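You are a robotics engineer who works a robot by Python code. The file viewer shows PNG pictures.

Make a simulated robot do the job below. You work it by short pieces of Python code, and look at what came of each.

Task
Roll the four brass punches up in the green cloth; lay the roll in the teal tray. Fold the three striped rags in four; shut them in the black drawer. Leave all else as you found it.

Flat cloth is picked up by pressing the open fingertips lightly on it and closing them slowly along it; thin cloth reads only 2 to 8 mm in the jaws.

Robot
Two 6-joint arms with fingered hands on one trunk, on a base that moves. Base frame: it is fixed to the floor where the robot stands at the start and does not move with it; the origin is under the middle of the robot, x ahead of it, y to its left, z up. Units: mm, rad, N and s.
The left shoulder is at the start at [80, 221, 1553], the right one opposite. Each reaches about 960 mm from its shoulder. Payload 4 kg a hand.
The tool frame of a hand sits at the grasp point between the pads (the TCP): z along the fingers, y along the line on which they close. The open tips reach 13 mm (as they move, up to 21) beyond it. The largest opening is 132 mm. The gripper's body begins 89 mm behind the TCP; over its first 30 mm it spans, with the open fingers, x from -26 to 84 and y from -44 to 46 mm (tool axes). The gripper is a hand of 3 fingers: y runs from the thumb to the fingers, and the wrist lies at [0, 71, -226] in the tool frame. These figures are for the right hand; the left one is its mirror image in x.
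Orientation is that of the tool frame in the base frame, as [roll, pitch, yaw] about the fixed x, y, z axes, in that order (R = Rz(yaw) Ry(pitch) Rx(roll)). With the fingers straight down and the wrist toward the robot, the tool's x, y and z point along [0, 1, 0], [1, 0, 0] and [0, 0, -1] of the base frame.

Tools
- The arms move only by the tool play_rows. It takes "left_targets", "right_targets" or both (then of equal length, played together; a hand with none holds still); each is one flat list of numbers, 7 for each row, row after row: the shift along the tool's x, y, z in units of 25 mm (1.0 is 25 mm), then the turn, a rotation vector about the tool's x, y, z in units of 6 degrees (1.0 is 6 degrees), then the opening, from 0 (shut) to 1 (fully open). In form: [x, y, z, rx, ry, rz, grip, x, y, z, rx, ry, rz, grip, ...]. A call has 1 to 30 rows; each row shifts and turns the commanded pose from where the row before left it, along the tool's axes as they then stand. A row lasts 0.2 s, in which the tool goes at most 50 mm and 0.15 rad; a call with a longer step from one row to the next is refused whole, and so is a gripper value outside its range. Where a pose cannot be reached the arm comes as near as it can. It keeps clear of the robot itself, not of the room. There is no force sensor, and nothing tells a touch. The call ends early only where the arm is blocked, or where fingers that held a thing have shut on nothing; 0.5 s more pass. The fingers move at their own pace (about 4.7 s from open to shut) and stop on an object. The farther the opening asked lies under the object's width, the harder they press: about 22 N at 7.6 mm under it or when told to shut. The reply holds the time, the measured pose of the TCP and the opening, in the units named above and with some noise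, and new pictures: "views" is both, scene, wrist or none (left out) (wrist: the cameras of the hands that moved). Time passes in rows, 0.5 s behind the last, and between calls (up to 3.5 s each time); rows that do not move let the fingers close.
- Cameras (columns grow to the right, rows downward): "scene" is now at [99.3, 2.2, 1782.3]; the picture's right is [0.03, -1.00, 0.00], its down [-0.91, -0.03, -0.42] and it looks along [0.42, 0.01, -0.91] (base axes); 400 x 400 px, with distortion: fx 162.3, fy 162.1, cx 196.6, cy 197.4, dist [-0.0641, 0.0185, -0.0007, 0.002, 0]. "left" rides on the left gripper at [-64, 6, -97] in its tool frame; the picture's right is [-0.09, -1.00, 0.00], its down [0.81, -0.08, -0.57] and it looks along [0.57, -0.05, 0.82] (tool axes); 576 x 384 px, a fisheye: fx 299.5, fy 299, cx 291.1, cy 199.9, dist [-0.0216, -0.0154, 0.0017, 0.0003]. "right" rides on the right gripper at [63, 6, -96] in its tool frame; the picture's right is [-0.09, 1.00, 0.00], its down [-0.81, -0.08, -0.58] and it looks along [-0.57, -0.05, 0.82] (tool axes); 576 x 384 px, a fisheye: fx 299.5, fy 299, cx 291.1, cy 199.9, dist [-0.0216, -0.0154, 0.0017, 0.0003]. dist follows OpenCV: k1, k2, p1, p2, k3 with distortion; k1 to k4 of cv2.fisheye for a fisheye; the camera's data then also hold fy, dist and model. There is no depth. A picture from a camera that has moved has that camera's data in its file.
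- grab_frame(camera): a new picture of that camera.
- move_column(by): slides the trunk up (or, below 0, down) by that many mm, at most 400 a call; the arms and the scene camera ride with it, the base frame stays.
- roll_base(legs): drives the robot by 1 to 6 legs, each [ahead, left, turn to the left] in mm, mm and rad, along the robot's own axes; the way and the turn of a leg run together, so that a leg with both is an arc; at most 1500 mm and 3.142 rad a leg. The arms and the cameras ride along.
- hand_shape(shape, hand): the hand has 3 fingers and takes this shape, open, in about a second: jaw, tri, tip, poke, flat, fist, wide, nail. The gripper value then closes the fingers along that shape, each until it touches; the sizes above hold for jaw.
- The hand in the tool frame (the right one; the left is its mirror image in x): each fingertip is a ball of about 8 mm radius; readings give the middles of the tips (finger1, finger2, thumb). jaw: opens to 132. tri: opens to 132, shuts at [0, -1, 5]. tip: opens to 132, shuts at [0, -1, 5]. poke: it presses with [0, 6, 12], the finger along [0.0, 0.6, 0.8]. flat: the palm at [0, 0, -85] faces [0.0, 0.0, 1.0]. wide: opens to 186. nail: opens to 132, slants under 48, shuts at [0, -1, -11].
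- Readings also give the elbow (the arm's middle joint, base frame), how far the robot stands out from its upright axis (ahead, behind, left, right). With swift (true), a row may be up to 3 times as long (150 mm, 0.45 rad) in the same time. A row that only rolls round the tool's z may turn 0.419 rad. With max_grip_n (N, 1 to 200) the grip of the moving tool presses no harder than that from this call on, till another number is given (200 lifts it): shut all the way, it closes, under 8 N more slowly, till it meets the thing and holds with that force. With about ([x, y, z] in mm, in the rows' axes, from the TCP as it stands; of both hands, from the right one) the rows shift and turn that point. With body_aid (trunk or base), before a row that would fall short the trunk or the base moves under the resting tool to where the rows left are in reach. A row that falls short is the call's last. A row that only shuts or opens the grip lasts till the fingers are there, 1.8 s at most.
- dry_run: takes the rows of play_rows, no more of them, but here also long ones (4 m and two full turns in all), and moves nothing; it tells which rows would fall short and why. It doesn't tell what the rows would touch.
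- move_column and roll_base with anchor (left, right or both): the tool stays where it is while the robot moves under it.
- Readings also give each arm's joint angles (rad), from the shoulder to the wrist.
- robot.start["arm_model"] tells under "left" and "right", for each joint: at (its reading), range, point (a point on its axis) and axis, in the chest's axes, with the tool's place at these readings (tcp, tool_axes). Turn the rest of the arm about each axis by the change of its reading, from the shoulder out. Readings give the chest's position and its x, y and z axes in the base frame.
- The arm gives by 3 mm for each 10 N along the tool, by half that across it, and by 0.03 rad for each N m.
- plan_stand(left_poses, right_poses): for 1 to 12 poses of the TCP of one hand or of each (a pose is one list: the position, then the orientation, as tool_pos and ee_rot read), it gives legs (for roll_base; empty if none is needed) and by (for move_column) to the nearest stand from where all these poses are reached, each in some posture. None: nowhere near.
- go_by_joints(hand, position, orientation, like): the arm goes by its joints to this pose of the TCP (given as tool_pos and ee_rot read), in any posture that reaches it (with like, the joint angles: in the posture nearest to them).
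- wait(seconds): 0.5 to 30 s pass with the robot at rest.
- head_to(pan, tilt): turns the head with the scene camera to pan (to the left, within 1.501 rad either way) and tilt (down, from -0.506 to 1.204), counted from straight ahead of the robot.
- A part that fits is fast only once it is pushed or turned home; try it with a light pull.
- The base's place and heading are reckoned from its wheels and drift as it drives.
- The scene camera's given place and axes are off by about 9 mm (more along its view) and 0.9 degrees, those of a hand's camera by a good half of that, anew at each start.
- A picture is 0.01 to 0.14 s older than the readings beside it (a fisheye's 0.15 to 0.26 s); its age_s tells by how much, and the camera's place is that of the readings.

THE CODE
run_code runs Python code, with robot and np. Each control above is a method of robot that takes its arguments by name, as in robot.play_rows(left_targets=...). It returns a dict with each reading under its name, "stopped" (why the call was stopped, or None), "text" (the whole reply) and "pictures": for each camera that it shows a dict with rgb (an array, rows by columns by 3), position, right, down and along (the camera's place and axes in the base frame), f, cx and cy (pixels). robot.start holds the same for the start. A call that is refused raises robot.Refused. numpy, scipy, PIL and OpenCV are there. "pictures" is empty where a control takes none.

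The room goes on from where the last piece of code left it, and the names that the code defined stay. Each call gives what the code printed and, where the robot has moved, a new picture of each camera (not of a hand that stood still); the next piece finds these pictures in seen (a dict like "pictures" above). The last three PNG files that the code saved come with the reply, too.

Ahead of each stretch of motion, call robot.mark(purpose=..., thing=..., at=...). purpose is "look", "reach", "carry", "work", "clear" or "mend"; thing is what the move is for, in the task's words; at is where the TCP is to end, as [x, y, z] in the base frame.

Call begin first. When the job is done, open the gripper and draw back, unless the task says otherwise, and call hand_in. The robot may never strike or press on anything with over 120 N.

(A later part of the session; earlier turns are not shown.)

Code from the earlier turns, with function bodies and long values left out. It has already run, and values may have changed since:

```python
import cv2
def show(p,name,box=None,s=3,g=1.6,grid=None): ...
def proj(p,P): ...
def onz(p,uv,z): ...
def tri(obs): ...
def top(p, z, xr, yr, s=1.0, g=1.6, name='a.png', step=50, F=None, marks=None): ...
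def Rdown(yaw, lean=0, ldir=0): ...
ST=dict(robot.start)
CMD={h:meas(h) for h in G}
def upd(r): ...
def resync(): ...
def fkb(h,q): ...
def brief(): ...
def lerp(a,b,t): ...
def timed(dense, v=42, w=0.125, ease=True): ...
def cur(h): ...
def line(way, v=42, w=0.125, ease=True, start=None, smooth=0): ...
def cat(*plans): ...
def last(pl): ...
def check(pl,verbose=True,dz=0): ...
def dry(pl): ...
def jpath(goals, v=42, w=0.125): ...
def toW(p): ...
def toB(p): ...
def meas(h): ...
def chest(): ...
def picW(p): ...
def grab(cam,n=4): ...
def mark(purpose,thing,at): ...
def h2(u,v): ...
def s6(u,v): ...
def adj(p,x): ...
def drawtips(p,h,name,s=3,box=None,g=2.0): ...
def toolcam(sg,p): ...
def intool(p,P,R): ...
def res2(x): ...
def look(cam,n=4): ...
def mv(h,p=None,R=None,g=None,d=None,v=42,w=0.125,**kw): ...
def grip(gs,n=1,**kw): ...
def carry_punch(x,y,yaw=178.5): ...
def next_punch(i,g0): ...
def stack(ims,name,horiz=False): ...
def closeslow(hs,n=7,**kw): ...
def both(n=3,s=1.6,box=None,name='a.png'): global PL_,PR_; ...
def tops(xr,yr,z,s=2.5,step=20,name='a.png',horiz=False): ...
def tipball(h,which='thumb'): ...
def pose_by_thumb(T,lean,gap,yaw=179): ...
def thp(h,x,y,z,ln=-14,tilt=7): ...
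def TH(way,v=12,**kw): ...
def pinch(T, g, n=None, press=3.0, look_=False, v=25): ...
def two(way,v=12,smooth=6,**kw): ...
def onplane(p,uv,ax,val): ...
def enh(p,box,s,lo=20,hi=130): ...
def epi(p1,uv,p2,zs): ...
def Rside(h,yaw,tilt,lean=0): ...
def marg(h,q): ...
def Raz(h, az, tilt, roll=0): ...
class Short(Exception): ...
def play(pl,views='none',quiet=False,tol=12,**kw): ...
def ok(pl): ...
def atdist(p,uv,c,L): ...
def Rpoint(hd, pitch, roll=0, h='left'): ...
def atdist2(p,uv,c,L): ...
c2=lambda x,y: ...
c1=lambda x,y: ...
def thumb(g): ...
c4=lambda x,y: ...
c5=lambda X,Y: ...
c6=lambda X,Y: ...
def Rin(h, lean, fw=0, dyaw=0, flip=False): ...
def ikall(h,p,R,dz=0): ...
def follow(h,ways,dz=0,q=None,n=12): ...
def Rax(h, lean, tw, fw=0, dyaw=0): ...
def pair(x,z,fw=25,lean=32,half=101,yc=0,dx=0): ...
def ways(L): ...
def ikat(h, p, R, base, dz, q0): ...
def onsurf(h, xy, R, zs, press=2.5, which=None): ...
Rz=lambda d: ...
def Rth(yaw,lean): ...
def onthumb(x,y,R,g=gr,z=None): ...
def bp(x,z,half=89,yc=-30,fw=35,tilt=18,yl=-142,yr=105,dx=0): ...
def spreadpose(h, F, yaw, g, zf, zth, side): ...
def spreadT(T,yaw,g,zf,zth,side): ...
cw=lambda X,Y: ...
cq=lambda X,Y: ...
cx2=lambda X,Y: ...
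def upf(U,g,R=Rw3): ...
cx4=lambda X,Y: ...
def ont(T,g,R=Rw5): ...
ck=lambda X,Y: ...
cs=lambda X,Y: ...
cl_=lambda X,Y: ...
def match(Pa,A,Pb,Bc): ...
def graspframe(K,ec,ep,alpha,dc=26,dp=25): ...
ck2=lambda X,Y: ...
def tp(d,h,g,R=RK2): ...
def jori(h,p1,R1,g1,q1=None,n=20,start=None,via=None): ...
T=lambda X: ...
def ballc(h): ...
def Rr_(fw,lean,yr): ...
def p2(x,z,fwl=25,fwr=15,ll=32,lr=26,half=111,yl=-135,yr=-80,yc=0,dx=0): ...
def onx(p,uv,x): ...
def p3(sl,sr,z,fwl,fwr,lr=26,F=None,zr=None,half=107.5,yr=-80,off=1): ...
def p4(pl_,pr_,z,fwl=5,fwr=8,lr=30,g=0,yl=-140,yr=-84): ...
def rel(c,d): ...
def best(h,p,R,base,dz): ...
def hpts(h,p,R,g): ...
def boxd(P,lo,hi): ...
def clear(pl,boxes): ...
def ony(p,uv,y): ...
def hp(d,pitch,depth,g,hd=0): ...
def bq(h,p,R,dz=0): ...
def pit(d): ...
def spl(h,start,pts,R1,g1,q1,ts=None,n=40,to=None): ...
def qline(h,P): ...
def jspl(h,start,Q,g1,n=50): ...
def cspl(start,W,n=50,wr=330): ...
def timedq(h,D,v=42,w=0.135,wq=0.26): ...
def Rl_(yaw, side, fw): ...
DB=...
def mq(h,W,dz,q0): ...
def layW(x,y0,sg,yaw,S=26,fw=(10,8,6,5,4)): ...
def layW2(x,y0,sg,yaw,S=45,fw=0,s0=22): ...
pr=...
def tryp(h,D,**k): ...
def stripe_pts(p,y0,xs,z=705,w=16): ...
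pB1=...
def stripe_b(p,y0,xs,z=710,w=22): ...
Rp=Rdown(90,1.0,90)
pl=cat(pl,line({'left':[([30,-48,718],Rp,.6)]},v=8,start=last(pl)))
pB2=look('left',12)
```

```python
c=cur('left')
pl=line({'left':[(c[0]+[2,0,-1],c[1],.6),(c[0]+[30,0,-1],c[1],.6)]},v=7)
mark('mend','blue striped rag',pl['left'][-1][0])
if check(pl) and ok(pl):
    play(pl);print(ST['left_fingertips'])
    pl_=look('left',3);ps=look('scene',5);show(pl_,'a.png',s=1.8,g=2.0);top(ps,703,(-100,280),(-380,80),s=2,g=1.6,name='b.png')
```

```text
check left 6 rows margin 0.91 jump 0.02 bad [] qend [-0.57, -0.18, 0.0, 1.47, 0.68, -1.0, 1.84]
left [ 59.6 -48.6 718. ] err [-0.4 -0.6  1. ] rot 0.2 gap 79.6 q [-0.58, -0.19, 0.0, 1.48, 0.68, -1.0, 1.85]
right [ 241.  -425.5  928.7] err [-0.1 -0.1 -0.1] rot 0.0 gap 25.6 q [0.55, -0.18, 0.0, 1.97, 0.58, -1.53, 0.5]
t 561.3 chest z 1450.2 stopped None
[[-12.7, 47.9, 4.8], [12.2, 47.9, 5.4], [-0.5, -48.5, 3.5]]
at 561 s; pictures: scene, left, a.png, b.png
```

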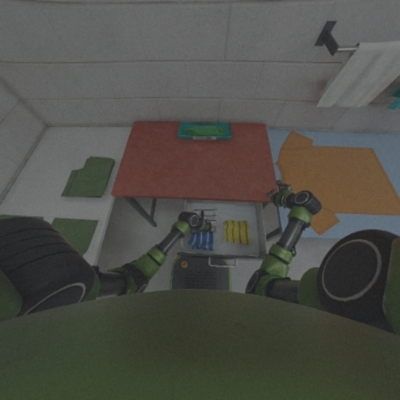

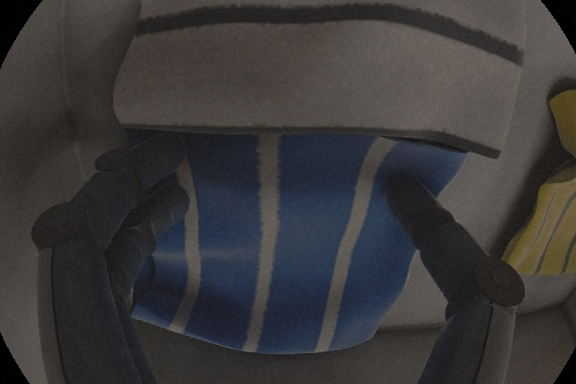

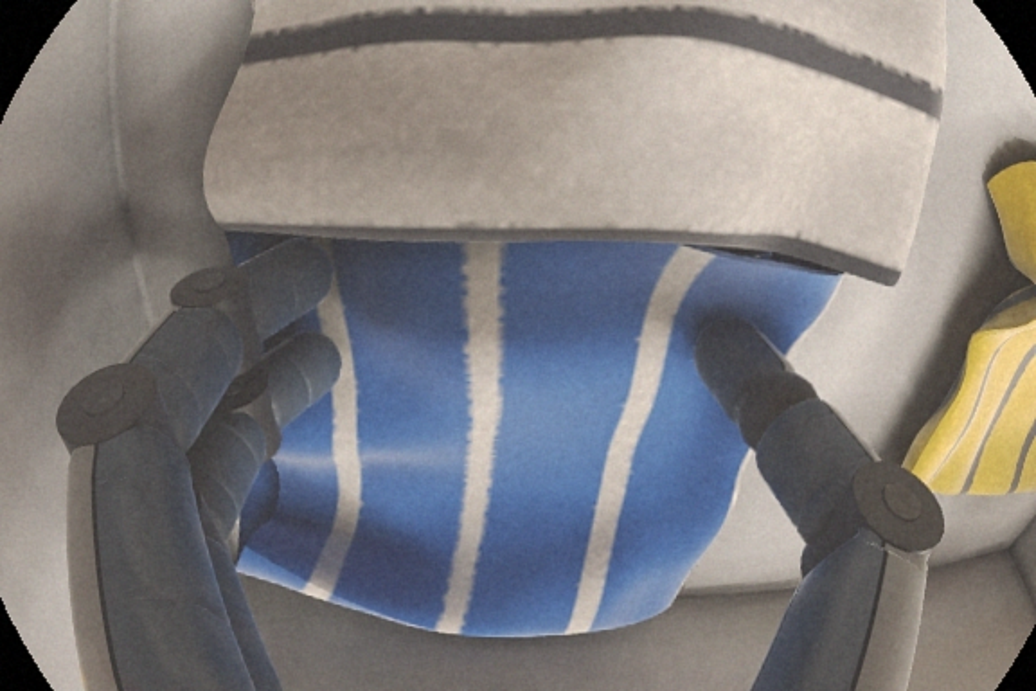

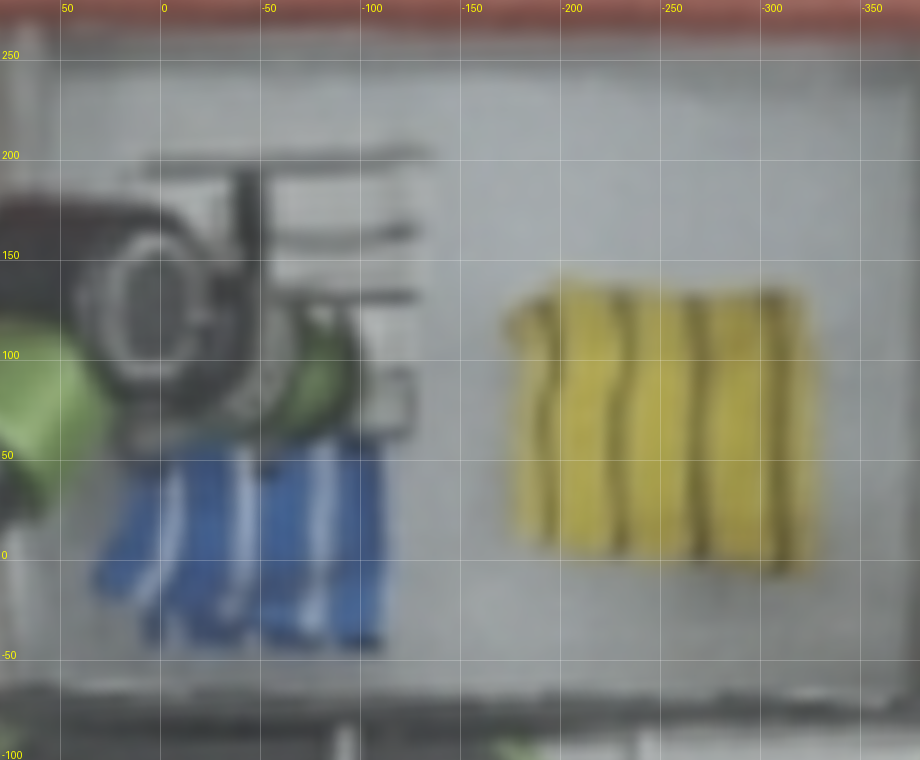

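```python
c=cur('left');Rp=c[1]
pl=line({'left':[([59,-48,730],Rp,.56),([52,-34,738],Rp,.42),([48,-18,734],Rp,.27)]},v=6,ease=False)
pl=cat(pl,line({'left':[([46,-17,723.5],Rp,.22),([-22,-17,723.5],Rp,.22)]},v=9,start=last(pl),smooth=3))
print([round(float(p[2]),2) for p in pl['left']]);clear(pl,DB)
mark('work','blue striped rag',pl['left'][-1][0])
if check(pl) and ok(pl):
    play(pl);print(ST['left_fingertips'])
    pl_=look('left',3);ps=look('scene',5);show(pl_,'a.png',s=1.8,g=2.0);top(ps,703,(-100,280),(-380,80),s=2,g=1.6,name='b.png')
```

```text
[0.58, 0.56, 0.52, 0.47, 0.43, 0.38, 0.32, 0.27, 0.25, 0.22, 0.22, 0.22, 0.22, 0.22, 0.22, 0.22, 0.22, 0.22]
left table 59.5 row 0 part 6
left front 5.0 row 17 part 7
left wallL 10.3 row 7 part 3
left wallR 249.6 row 0 part 5
left floor 8.1 row 0 part 2
check left 18 rows margin 0.75 jump 0.02 bad [] qend [-0.66, -0.4, 0.0, 1.66, 0.68, -0.93, 1.9]
left [-21.4 -17.1 723.1] err [ 0.6 -0.1 -0.4] rot 0.3 gap 28.3 q [-0.66, -0.41, 0.0, 1.66, 0.68, -0.92, 1.9]
right [ 240.8 -425.3  928.9] err [-0.2  0.2  0.1] rot 0.1 gap 25.6 q [0.55, -0.18, 0.0, 1.97, 0.58, -1.53, 0.5]
t 565.3 chest z 1450.2 stopped None
[[-11.8, 21.9, 4.8], [12.1, 22.1, 5.2], [0.8, -24.0, 4.3]]
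at 565 s; pictures: scene, left, a.png, b.png
```

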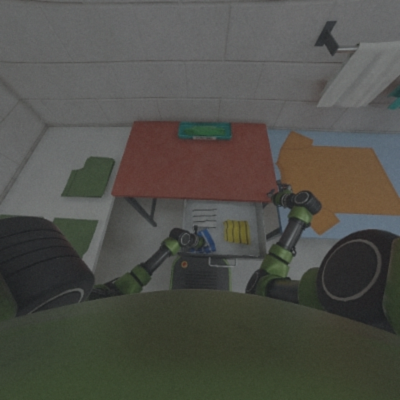

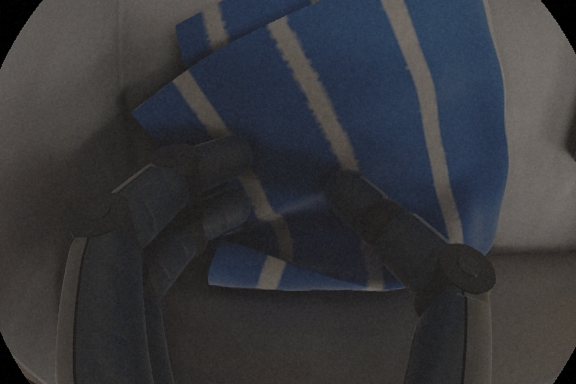

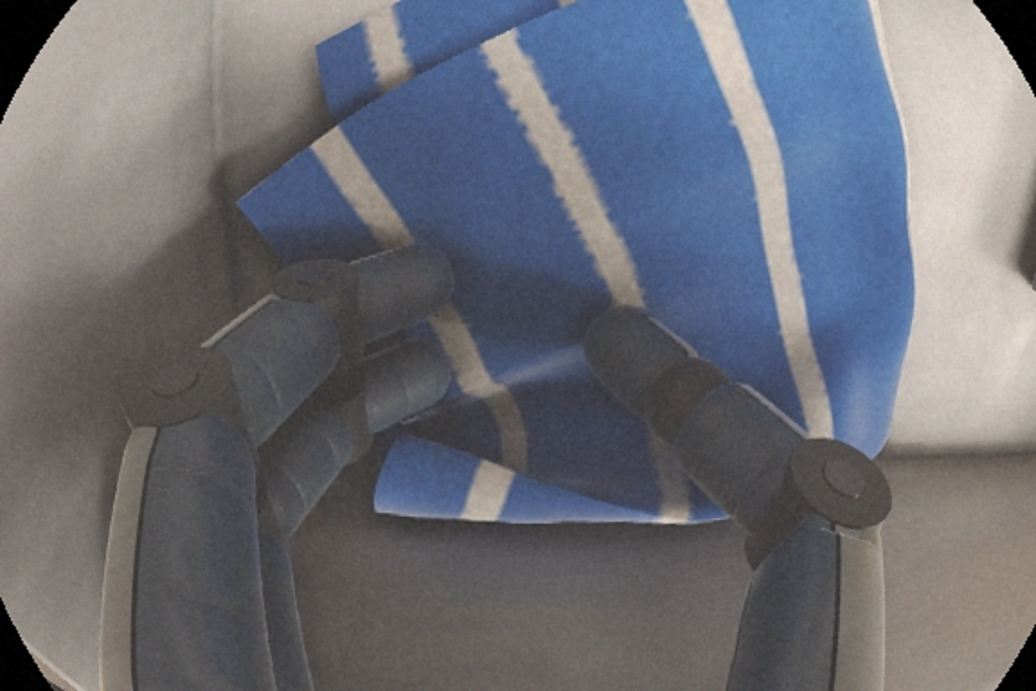

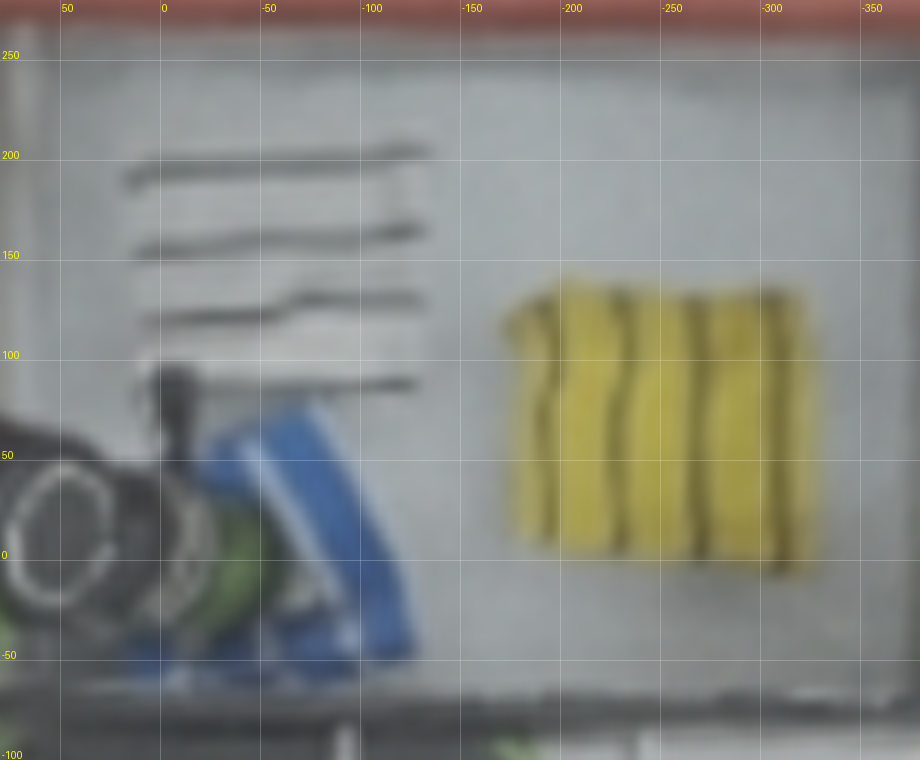

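```python
pB3=look('left',8);top(pB3,706,(-110,90),(-150,70),s=4.2,g=2.0,name='a.png',step=20);print(pB3['position'])
ps=look('scene',8);top(ps,706,(-110,120),(-150,70),s=4,g=1.7,name='b.png',step=20)
```

```text
[ 39.1 -13.9 816.9]
at 565 s; pictures: a.png, b.png
```

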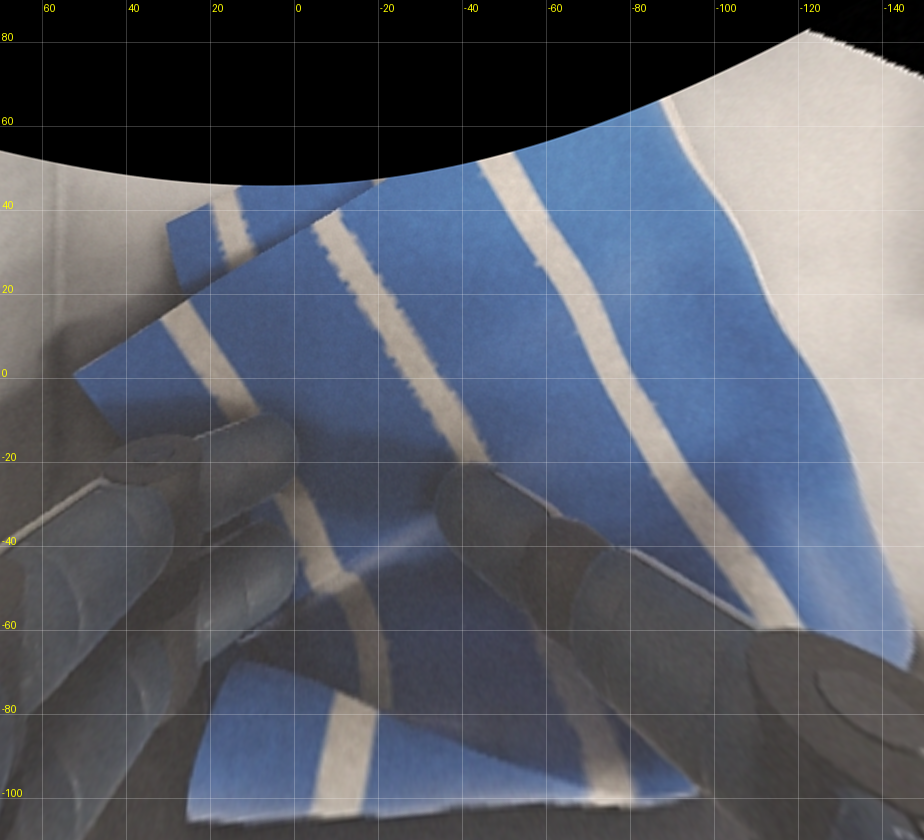

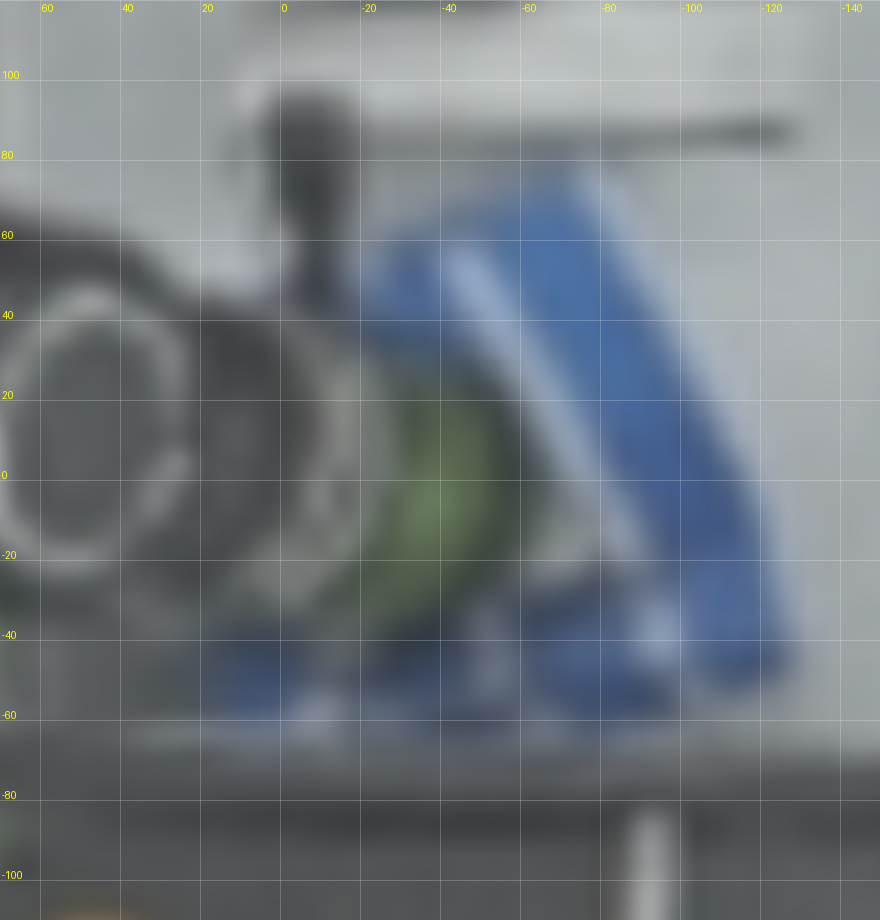

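```python
c=cur('left');Rq=Rdown(68,1.0,68)
pl=line({'left':[([-21,-17,717],c[1],.22)]},v=4,ease=False)
pl=cat(pl,line({'left':[([38,-28,717],Rq,.22)]},v=7,w=.05,start=last(pl)));clear(pl,DB)
mark('mend','blue striped rag',pl['left'][-1][0])
if check(pl) and ok(pl):
    play(pl);print(ST['left_fingertips'])
    pl_=look('left',5);ps=look('scene',5);show(pl_,'a.png',s=1.8,g=2.0);top(ps,703,(-100,280),(-380,80),s=2,g=1.6,name='b.png');top(pl_,706,(-90,120),(-150,70),s=4.2,g=2.0,name='c.png',step=20)
```

```text
left table 84.9 row 11 part 6
left front 4.2 row 1 part 7
left wallL 10.9 row 0 part 3
left wallR 285.3 row 11 part 5
left floor 2.4 row 3 part 0
check left 12 rows margin 0.74 jump 0.05 bad [] qend [-0.52, -0.2, 0.0, 1.48, 0.71, -1.27, 1.49]
left [ 37.9 -28.2 717.9] err [-0.1 -0.2  0.9] rot 0.3 gap 29.5 q [-0.52, -0.2, 0.0, 1.5, 0.71, -1.26, 1.5]
right [ 241.2 -425.5  928.6] err [ 0.1 -0.1 -0.2] rot 0.1 gap 25.6 q [0.55, -0.18, 0.0, 1.97, 0.58, -1.53, 0.5]
t 568.1 chest z 1450.1 stopped None
[[-12.7, 22.3, 4.7], [11.2, 23.1, 5.2], [0.8, -24.0, 4.3]]
at 568 s; pictures: scene, left, a.png, b.png, c.png
```

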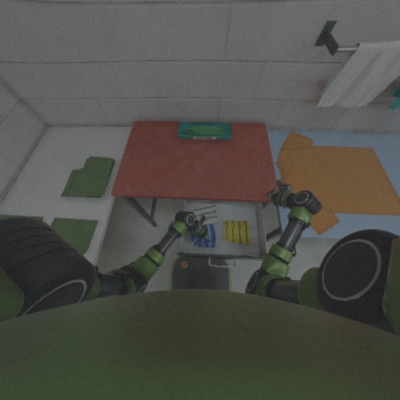

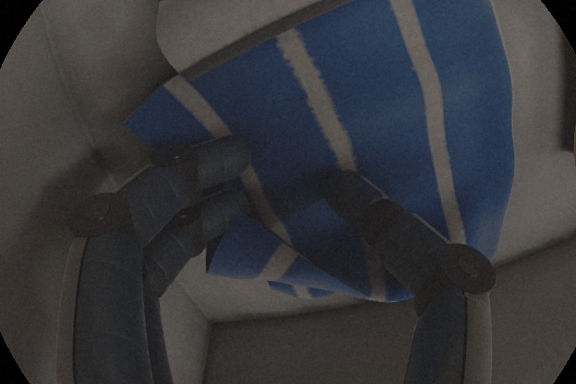

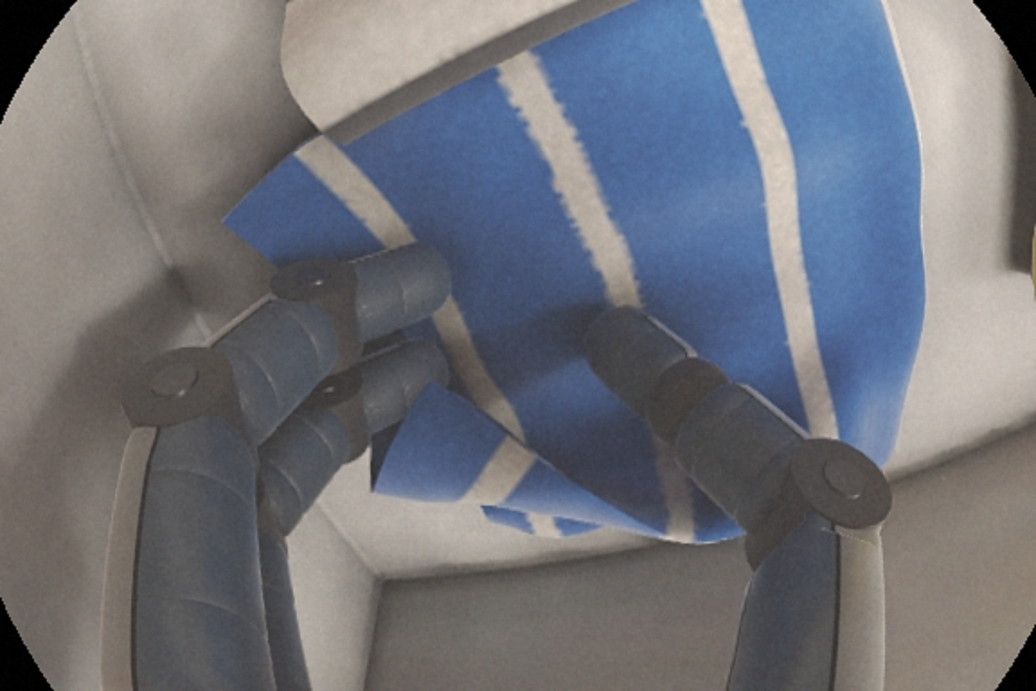

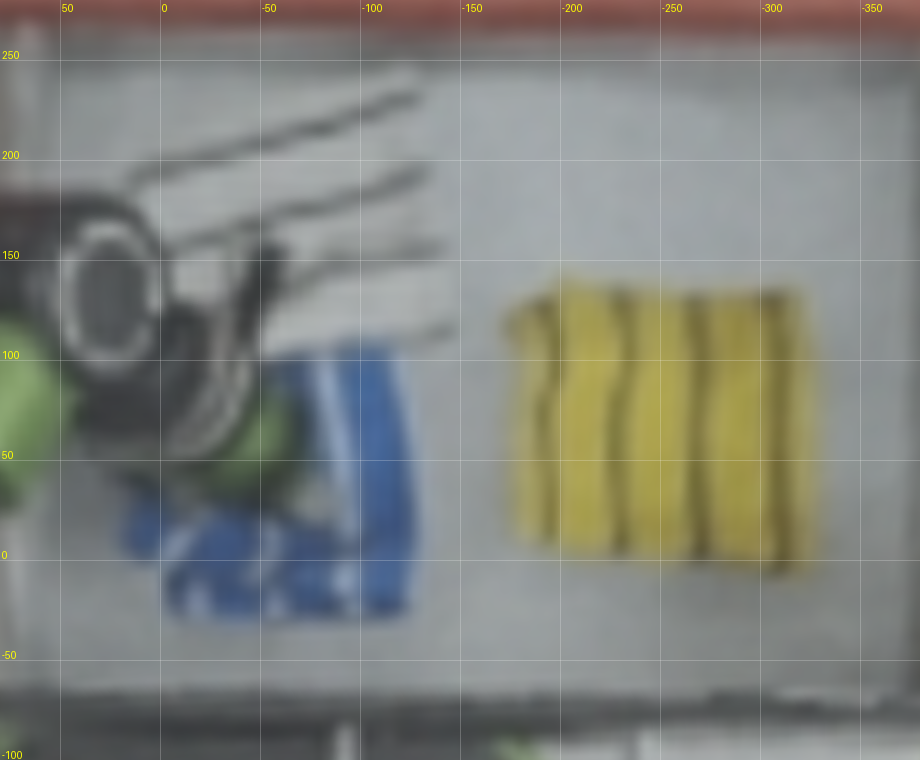

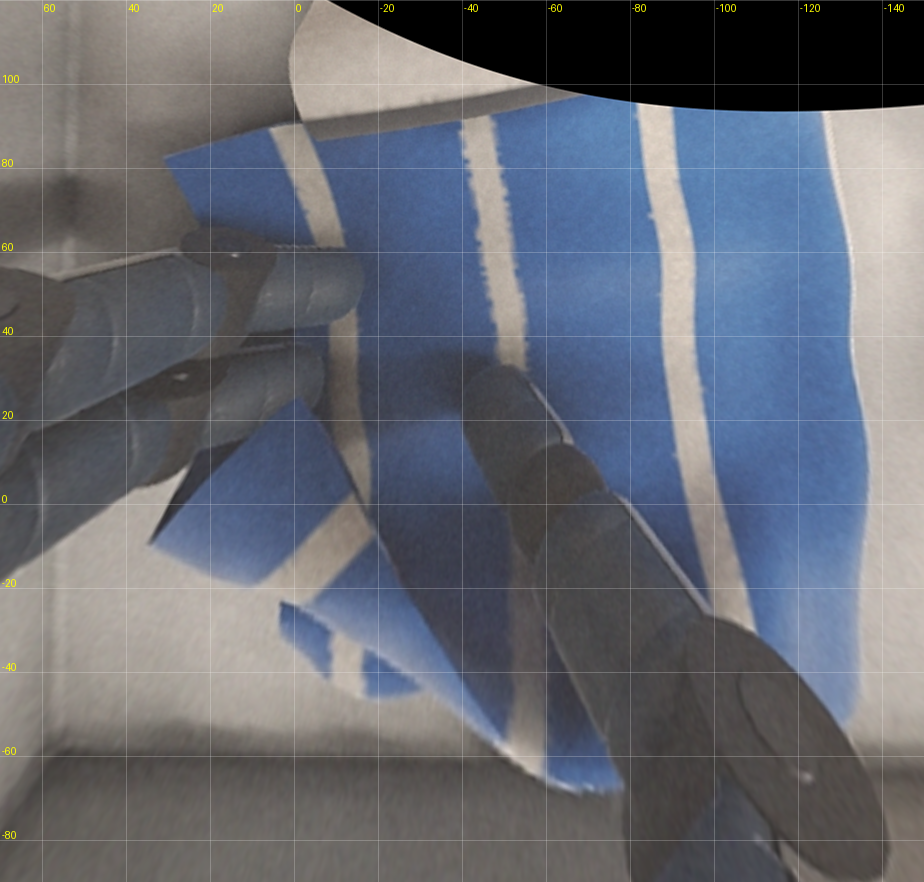

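```python
c=cur('left');T0=c[0]+c[1]@thumb(.22);print(T0)
def piv(yaw,g,tilt,T=T0,dz=-1.0):
    R=Rdown(yaw,tilt,yaw);return (T+[0,0,dz]-R@thumb(g),R,g)
ks=[(68,.22,4),(70,.22,8)]+[(y,np.interp(y,[70,100,140],[.22,.28,.44]),np.interp(y,[70,140],[8,6])) for y in np.arange(75,141,5.)]
P=[piv(*k) for k in ks]
print([np.round(p+R@[0,9+66*g,5]).tolist() for p,R,g in P[::3]])
pl={'left':P};clear(pl,DB)
mark('mend','blue striped rag',P[-1][0])
if check(pl) and ok(pl):
    play(pl);print(ST['left_fingertips'])
    pl_=look('left',5);ps=look('scene',5);show(pl_,'a.png',s=1.8,g=2.0);top(ps,703,(-100,280),(-380,80),s=2,g=1.6,name='b.png');top(pl_,706,(-90,120),(-150,70),s=4.2,g=2.0,name='c.png',step=20)
```

```text
[ 29.2 -49.7 712.6]
[[47.0, -6.0, 714.0], [38.0, -1.0, 717.0], [25.0, 3.0, 717.0], [9.0, 7.0, 718.0], [-10.0, 6.0, 718.0], [-29.0, -1.0, 719.0]]
left table 87.1 row 0 part 6
left front 12.4 row 15 part 4
left wallL 7.8 row 15 part 6
left wallR 279.7 row 3 part 5
left floor 1.6 row 0 part 2
check left 16 rows margin 0.00 jump 0.16 bad [(13, 5), (14, 60), (15, 117)] qend [-0.86, -0.34, 0.0, 1.64, -0.13, -0.71, 3.0]
at 568 s; pictures: none, as the robot has not moved
```

```python
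ks=[(68,.22,4),(70,.22,8)]+[(y,np.interp(y,[70,95,121],[.22,.26,.40]),np.interp(y,[70,121],[8,6])) for y in np.linspace(75,121,10)]
P=[piv(*k) for k in ks];pl={'left':P}
mark('mend','blue striped rag',P[-1][0])
if check(pl) and ok(pl):
    play(pl);print(ST['left_fingertips'])
    pl_=look('left',5);ps=look('scene',5);show(pl_,'a.png',s=1.8,g=2.0);top(ps,703,(-100,280),(-380,80),s=2,g=1.6,name='b.png');top(pl_,706,(-90,120),(-150,70),s=4.2,g=2.0,name='c.png',step=20)
```

```text
check left 12 rows margin 0.30 jump 0.15 bad [] qend [-0.74, -0.34, 0.0, 1.62, 0.25, -0.73, 2.71]
left [ 11.7 -20.1 719.1] err [ 0.4 -0.2 -0.2] rot 0.4 gap 46.6 q [-0.74, -0.34, 0.0, 1.63, 0.24, -0.72, 2.72]
right [ 241.  -425.4  928.7] err [-0.1 -0.  -0.1] rot 0.0 gap 25.6 q [0.55, -0.18, 0.0, 1.97, 0.58, -1.53, 0.5]
t 571.1 chest z 1450.1 stopped None
[[-11.1, 29.3, 4.0], [12.5, 28.9, 4.0], [-0.4, -31.0, 3.0]]
at 572 s; pictures: scene, left, a.png, b.png, c.png
```

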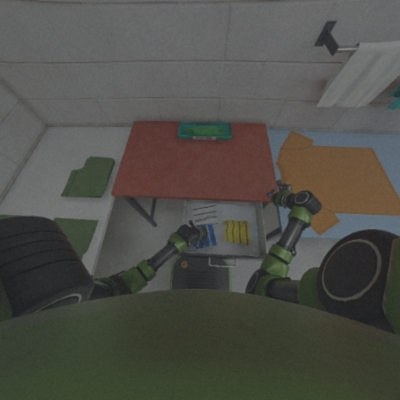

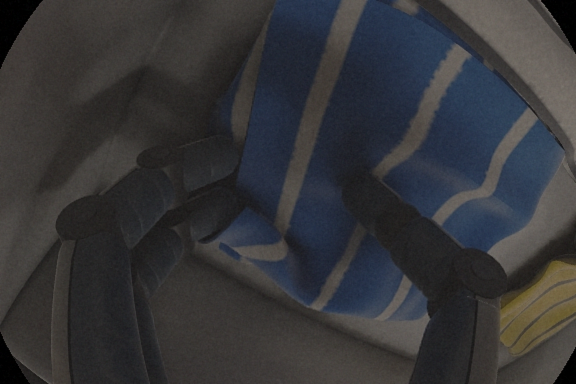

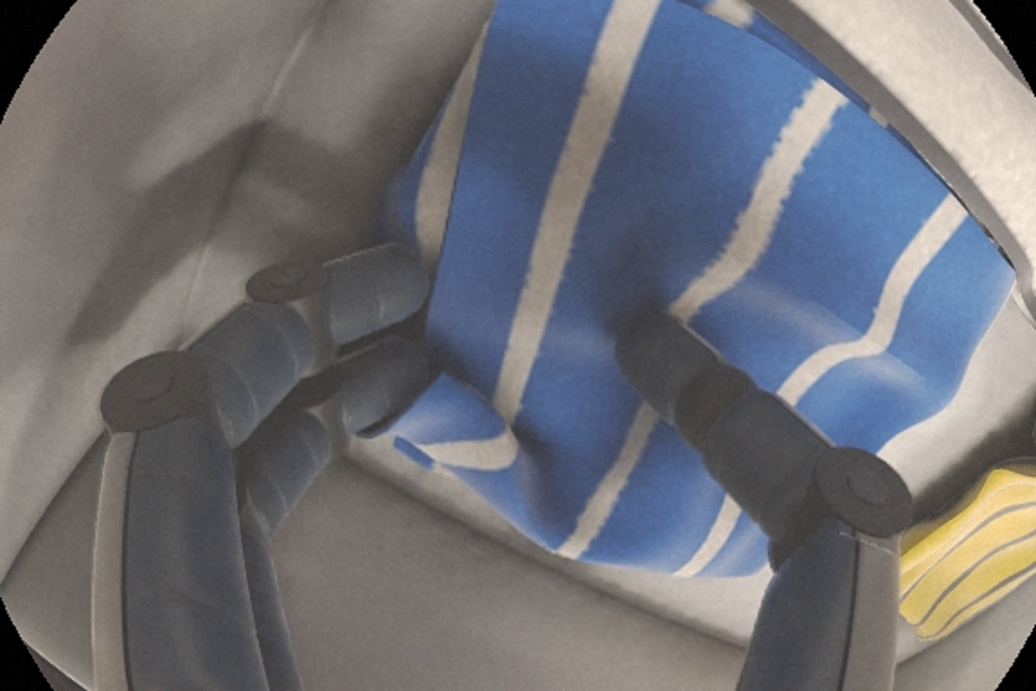

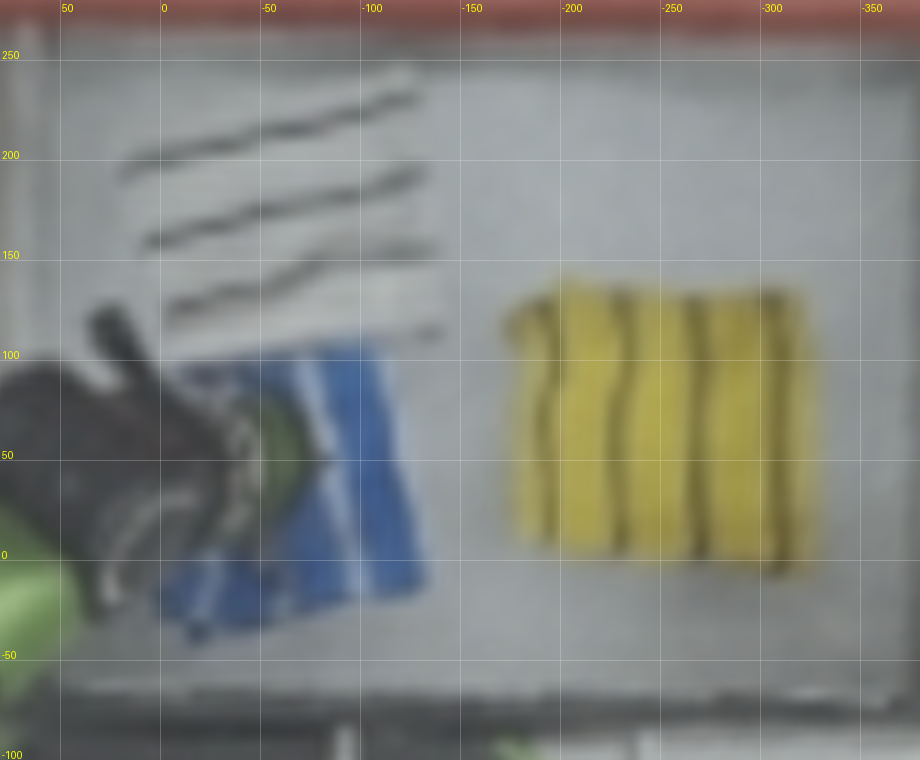

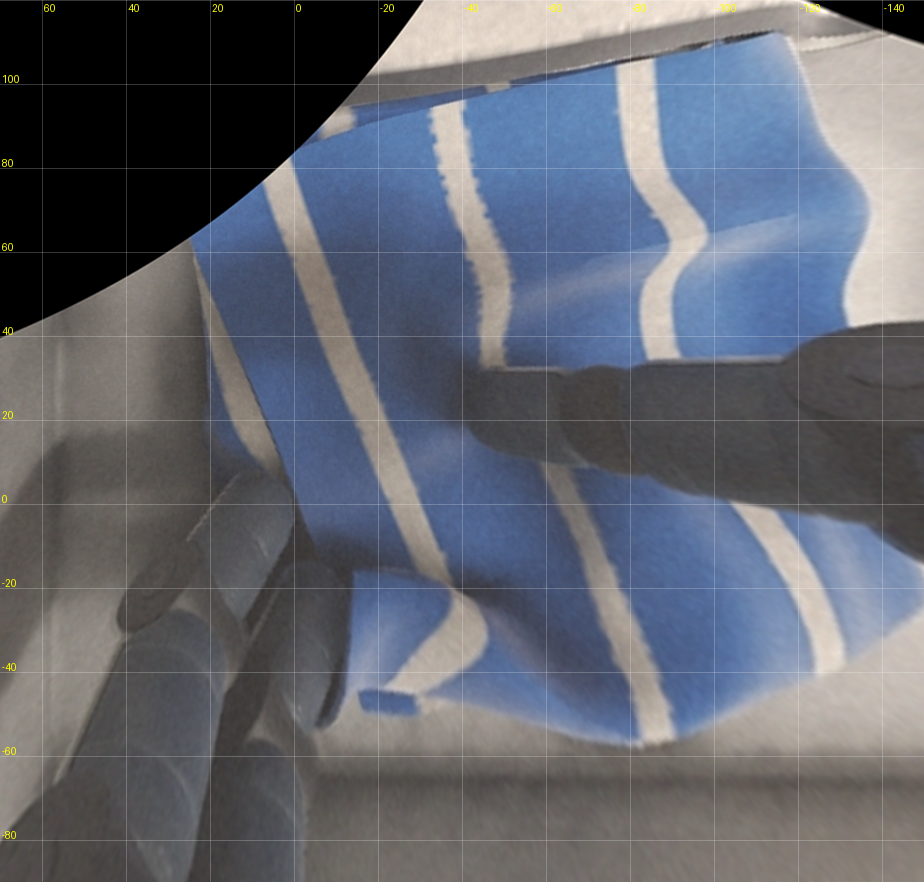

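```python
c=cur('left')
pl=line({'left':[(c[0]+[-5,2,14],c[1],.4),([12,-22,765],Rdown(112,5,0),.42),([28,-30,800],Rl_(95,4,3),.55)]},v=16,w=.08,smooth=5);clear(pl,DB)
mark('clear','blue striped rag',pl['left'][-1][0])
if check(pl) and ok(pl):
    play(pl)
    pB4=look('left',6);ps=look('scene',8);show(pB4,'a.png',box=(100,0,450,300),s=3,g=2.0);top(ps,703,(-100,280),(-380,80),s=2,g=1.6,name='b.png');top(pB4,706,(-90,120),(-150,70),s=4.2,g=2.0,name='c.png',step=20)
```

```text
left table 110.3 row 8 part 6
left front 30.6 row 1 part 4
left wallL 8.2 row 4 part 3
left wallR 274.6 row 8 part 5
left floor 8.7 row 0 part 2
check left 9 rows margin 0.28 jump 0.14 bad [] qend [-0.55, -0.4, 0.0, 1.88, 0.68, -1.03, 1.96]
left [ 28.  -30.6 798.9] err [ 0.  -0.6 -1.1] rot 0.3 gap 71.8 q [-0.56, -0.41, 0.0, 1.88, 0.67, -1.02, 1.97]
right [ 240.9 -425.3  928.8] err [-0.1  0.1  0. ] rot 0.0 gap 25.6 q [0.55, -0.18, 0.0, 1.97, 0.58, -1.53, 0.5]
t 574.6 chest z 1450.2 stopped None
at 575 s; pictures: scene, left, a.png, b.png, c.png
```

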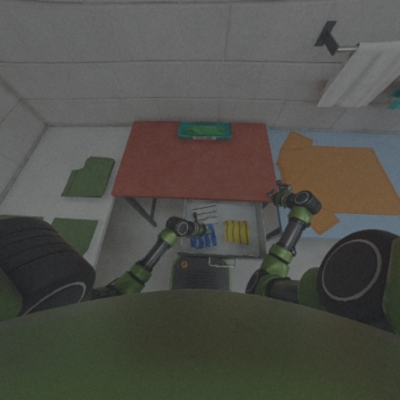

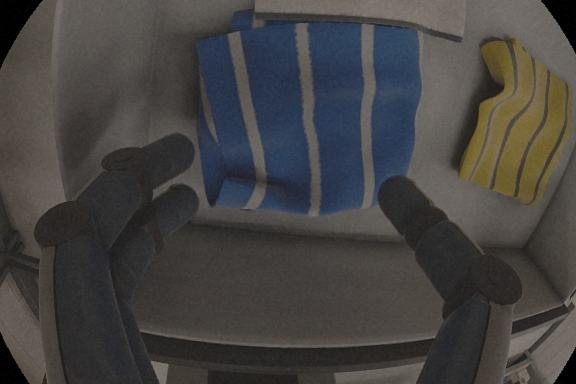

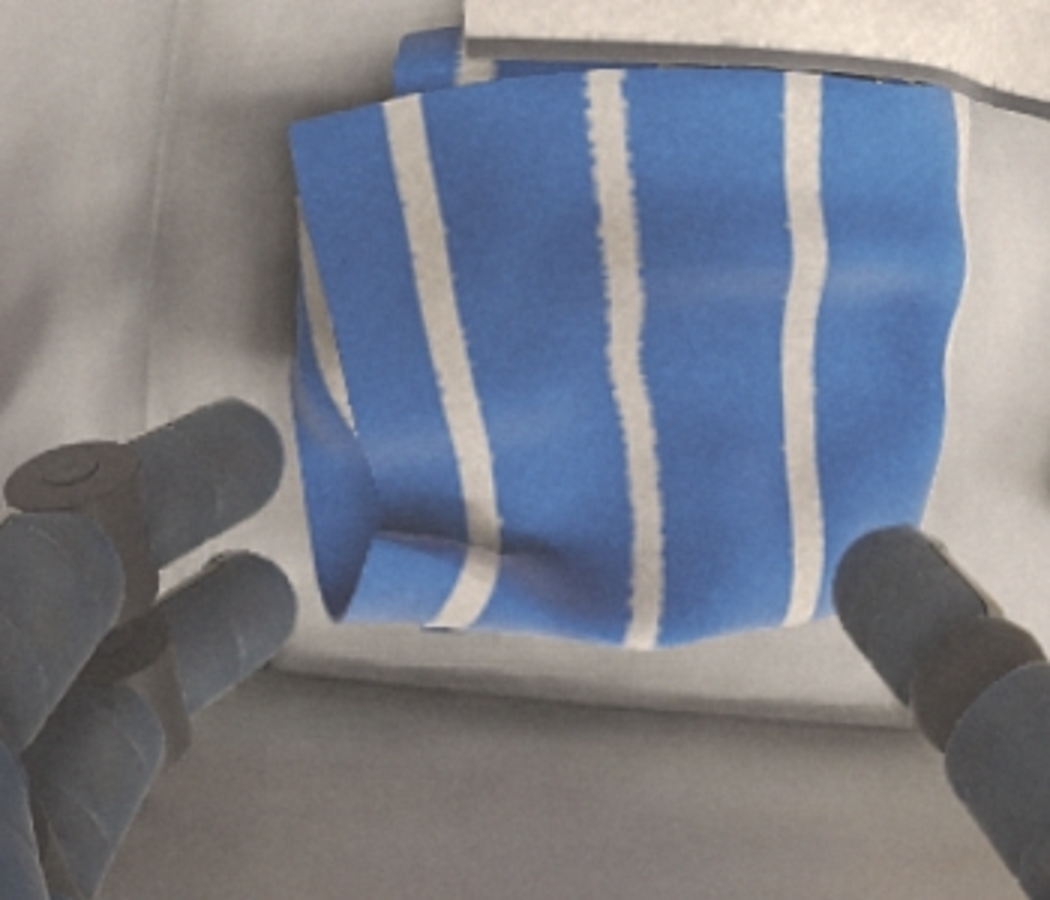

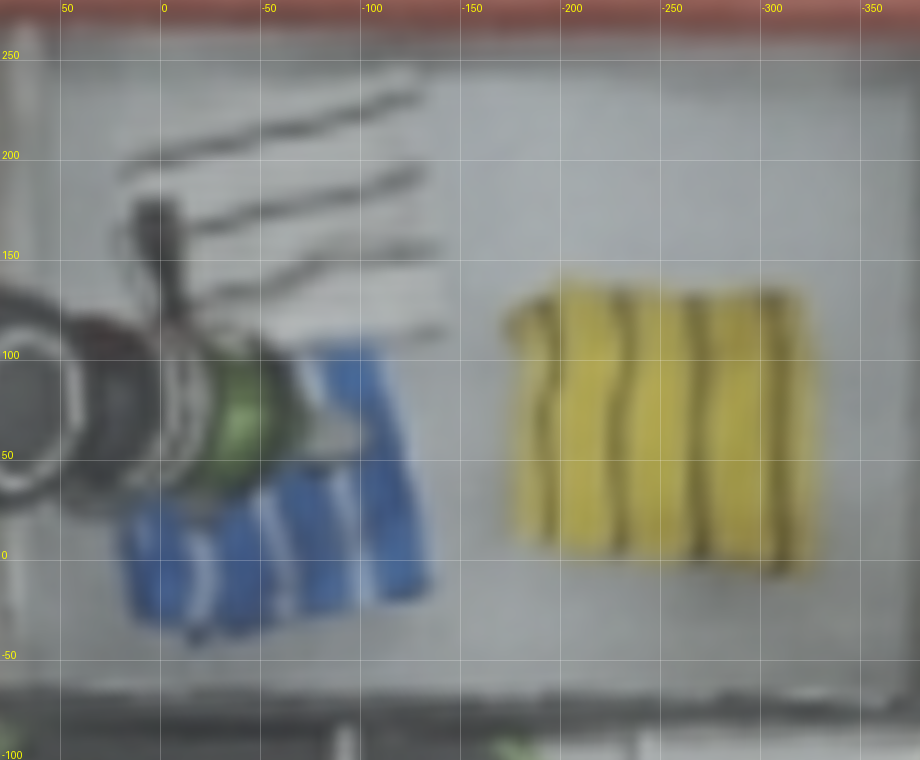

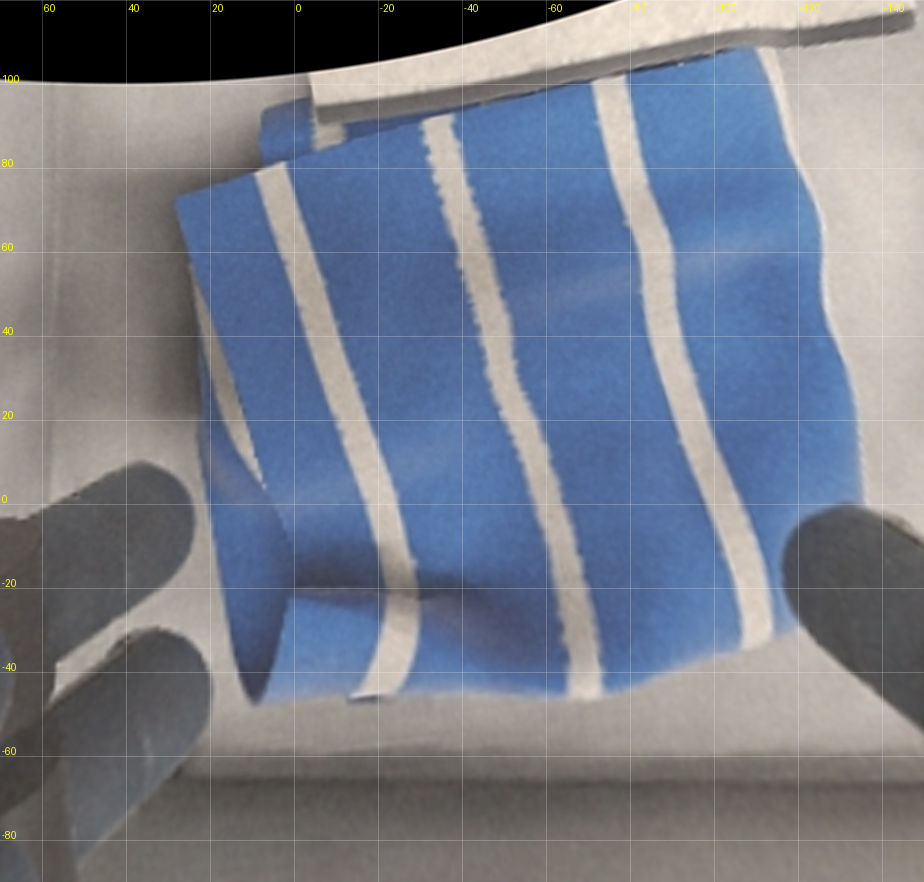

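```python
mark('clear','blue striped rag',CMD['left'][0]+[0,0,105])
upd(robot.move_column(by=105));resync();brief()
pB5=look('left',8);ps=look('scene',10)
show(pB5,'a.png',s=1.9,g=1.8);top(ps,705,(-100,280),(-390,80),s=2.1,g=1.6,name='b.png');top(pB5,706,(-90,150),(-360,70),s=2.4,g=1.8,name='c.png',step=20)
```

```text
left [ 27.9 -30.2 903.8] err [0. 0. 0.] rot 0.0 gap 71.8 q [-0.56, -0.41, 0.0, 1.88, 0.67, -1.02, 1.97]
right [ 241.3 -425.  1033.6] err [0. 0. 0.] rot 0.0 gap 25.6 q [0.55, -0.18, 0.0, 1.97, 0.58, -1.52, 0.5]
t 576.6 chest z 1555.0 stopped None
at 577 s; pictures: scene, right, left, a.png, b.png, c.png
```

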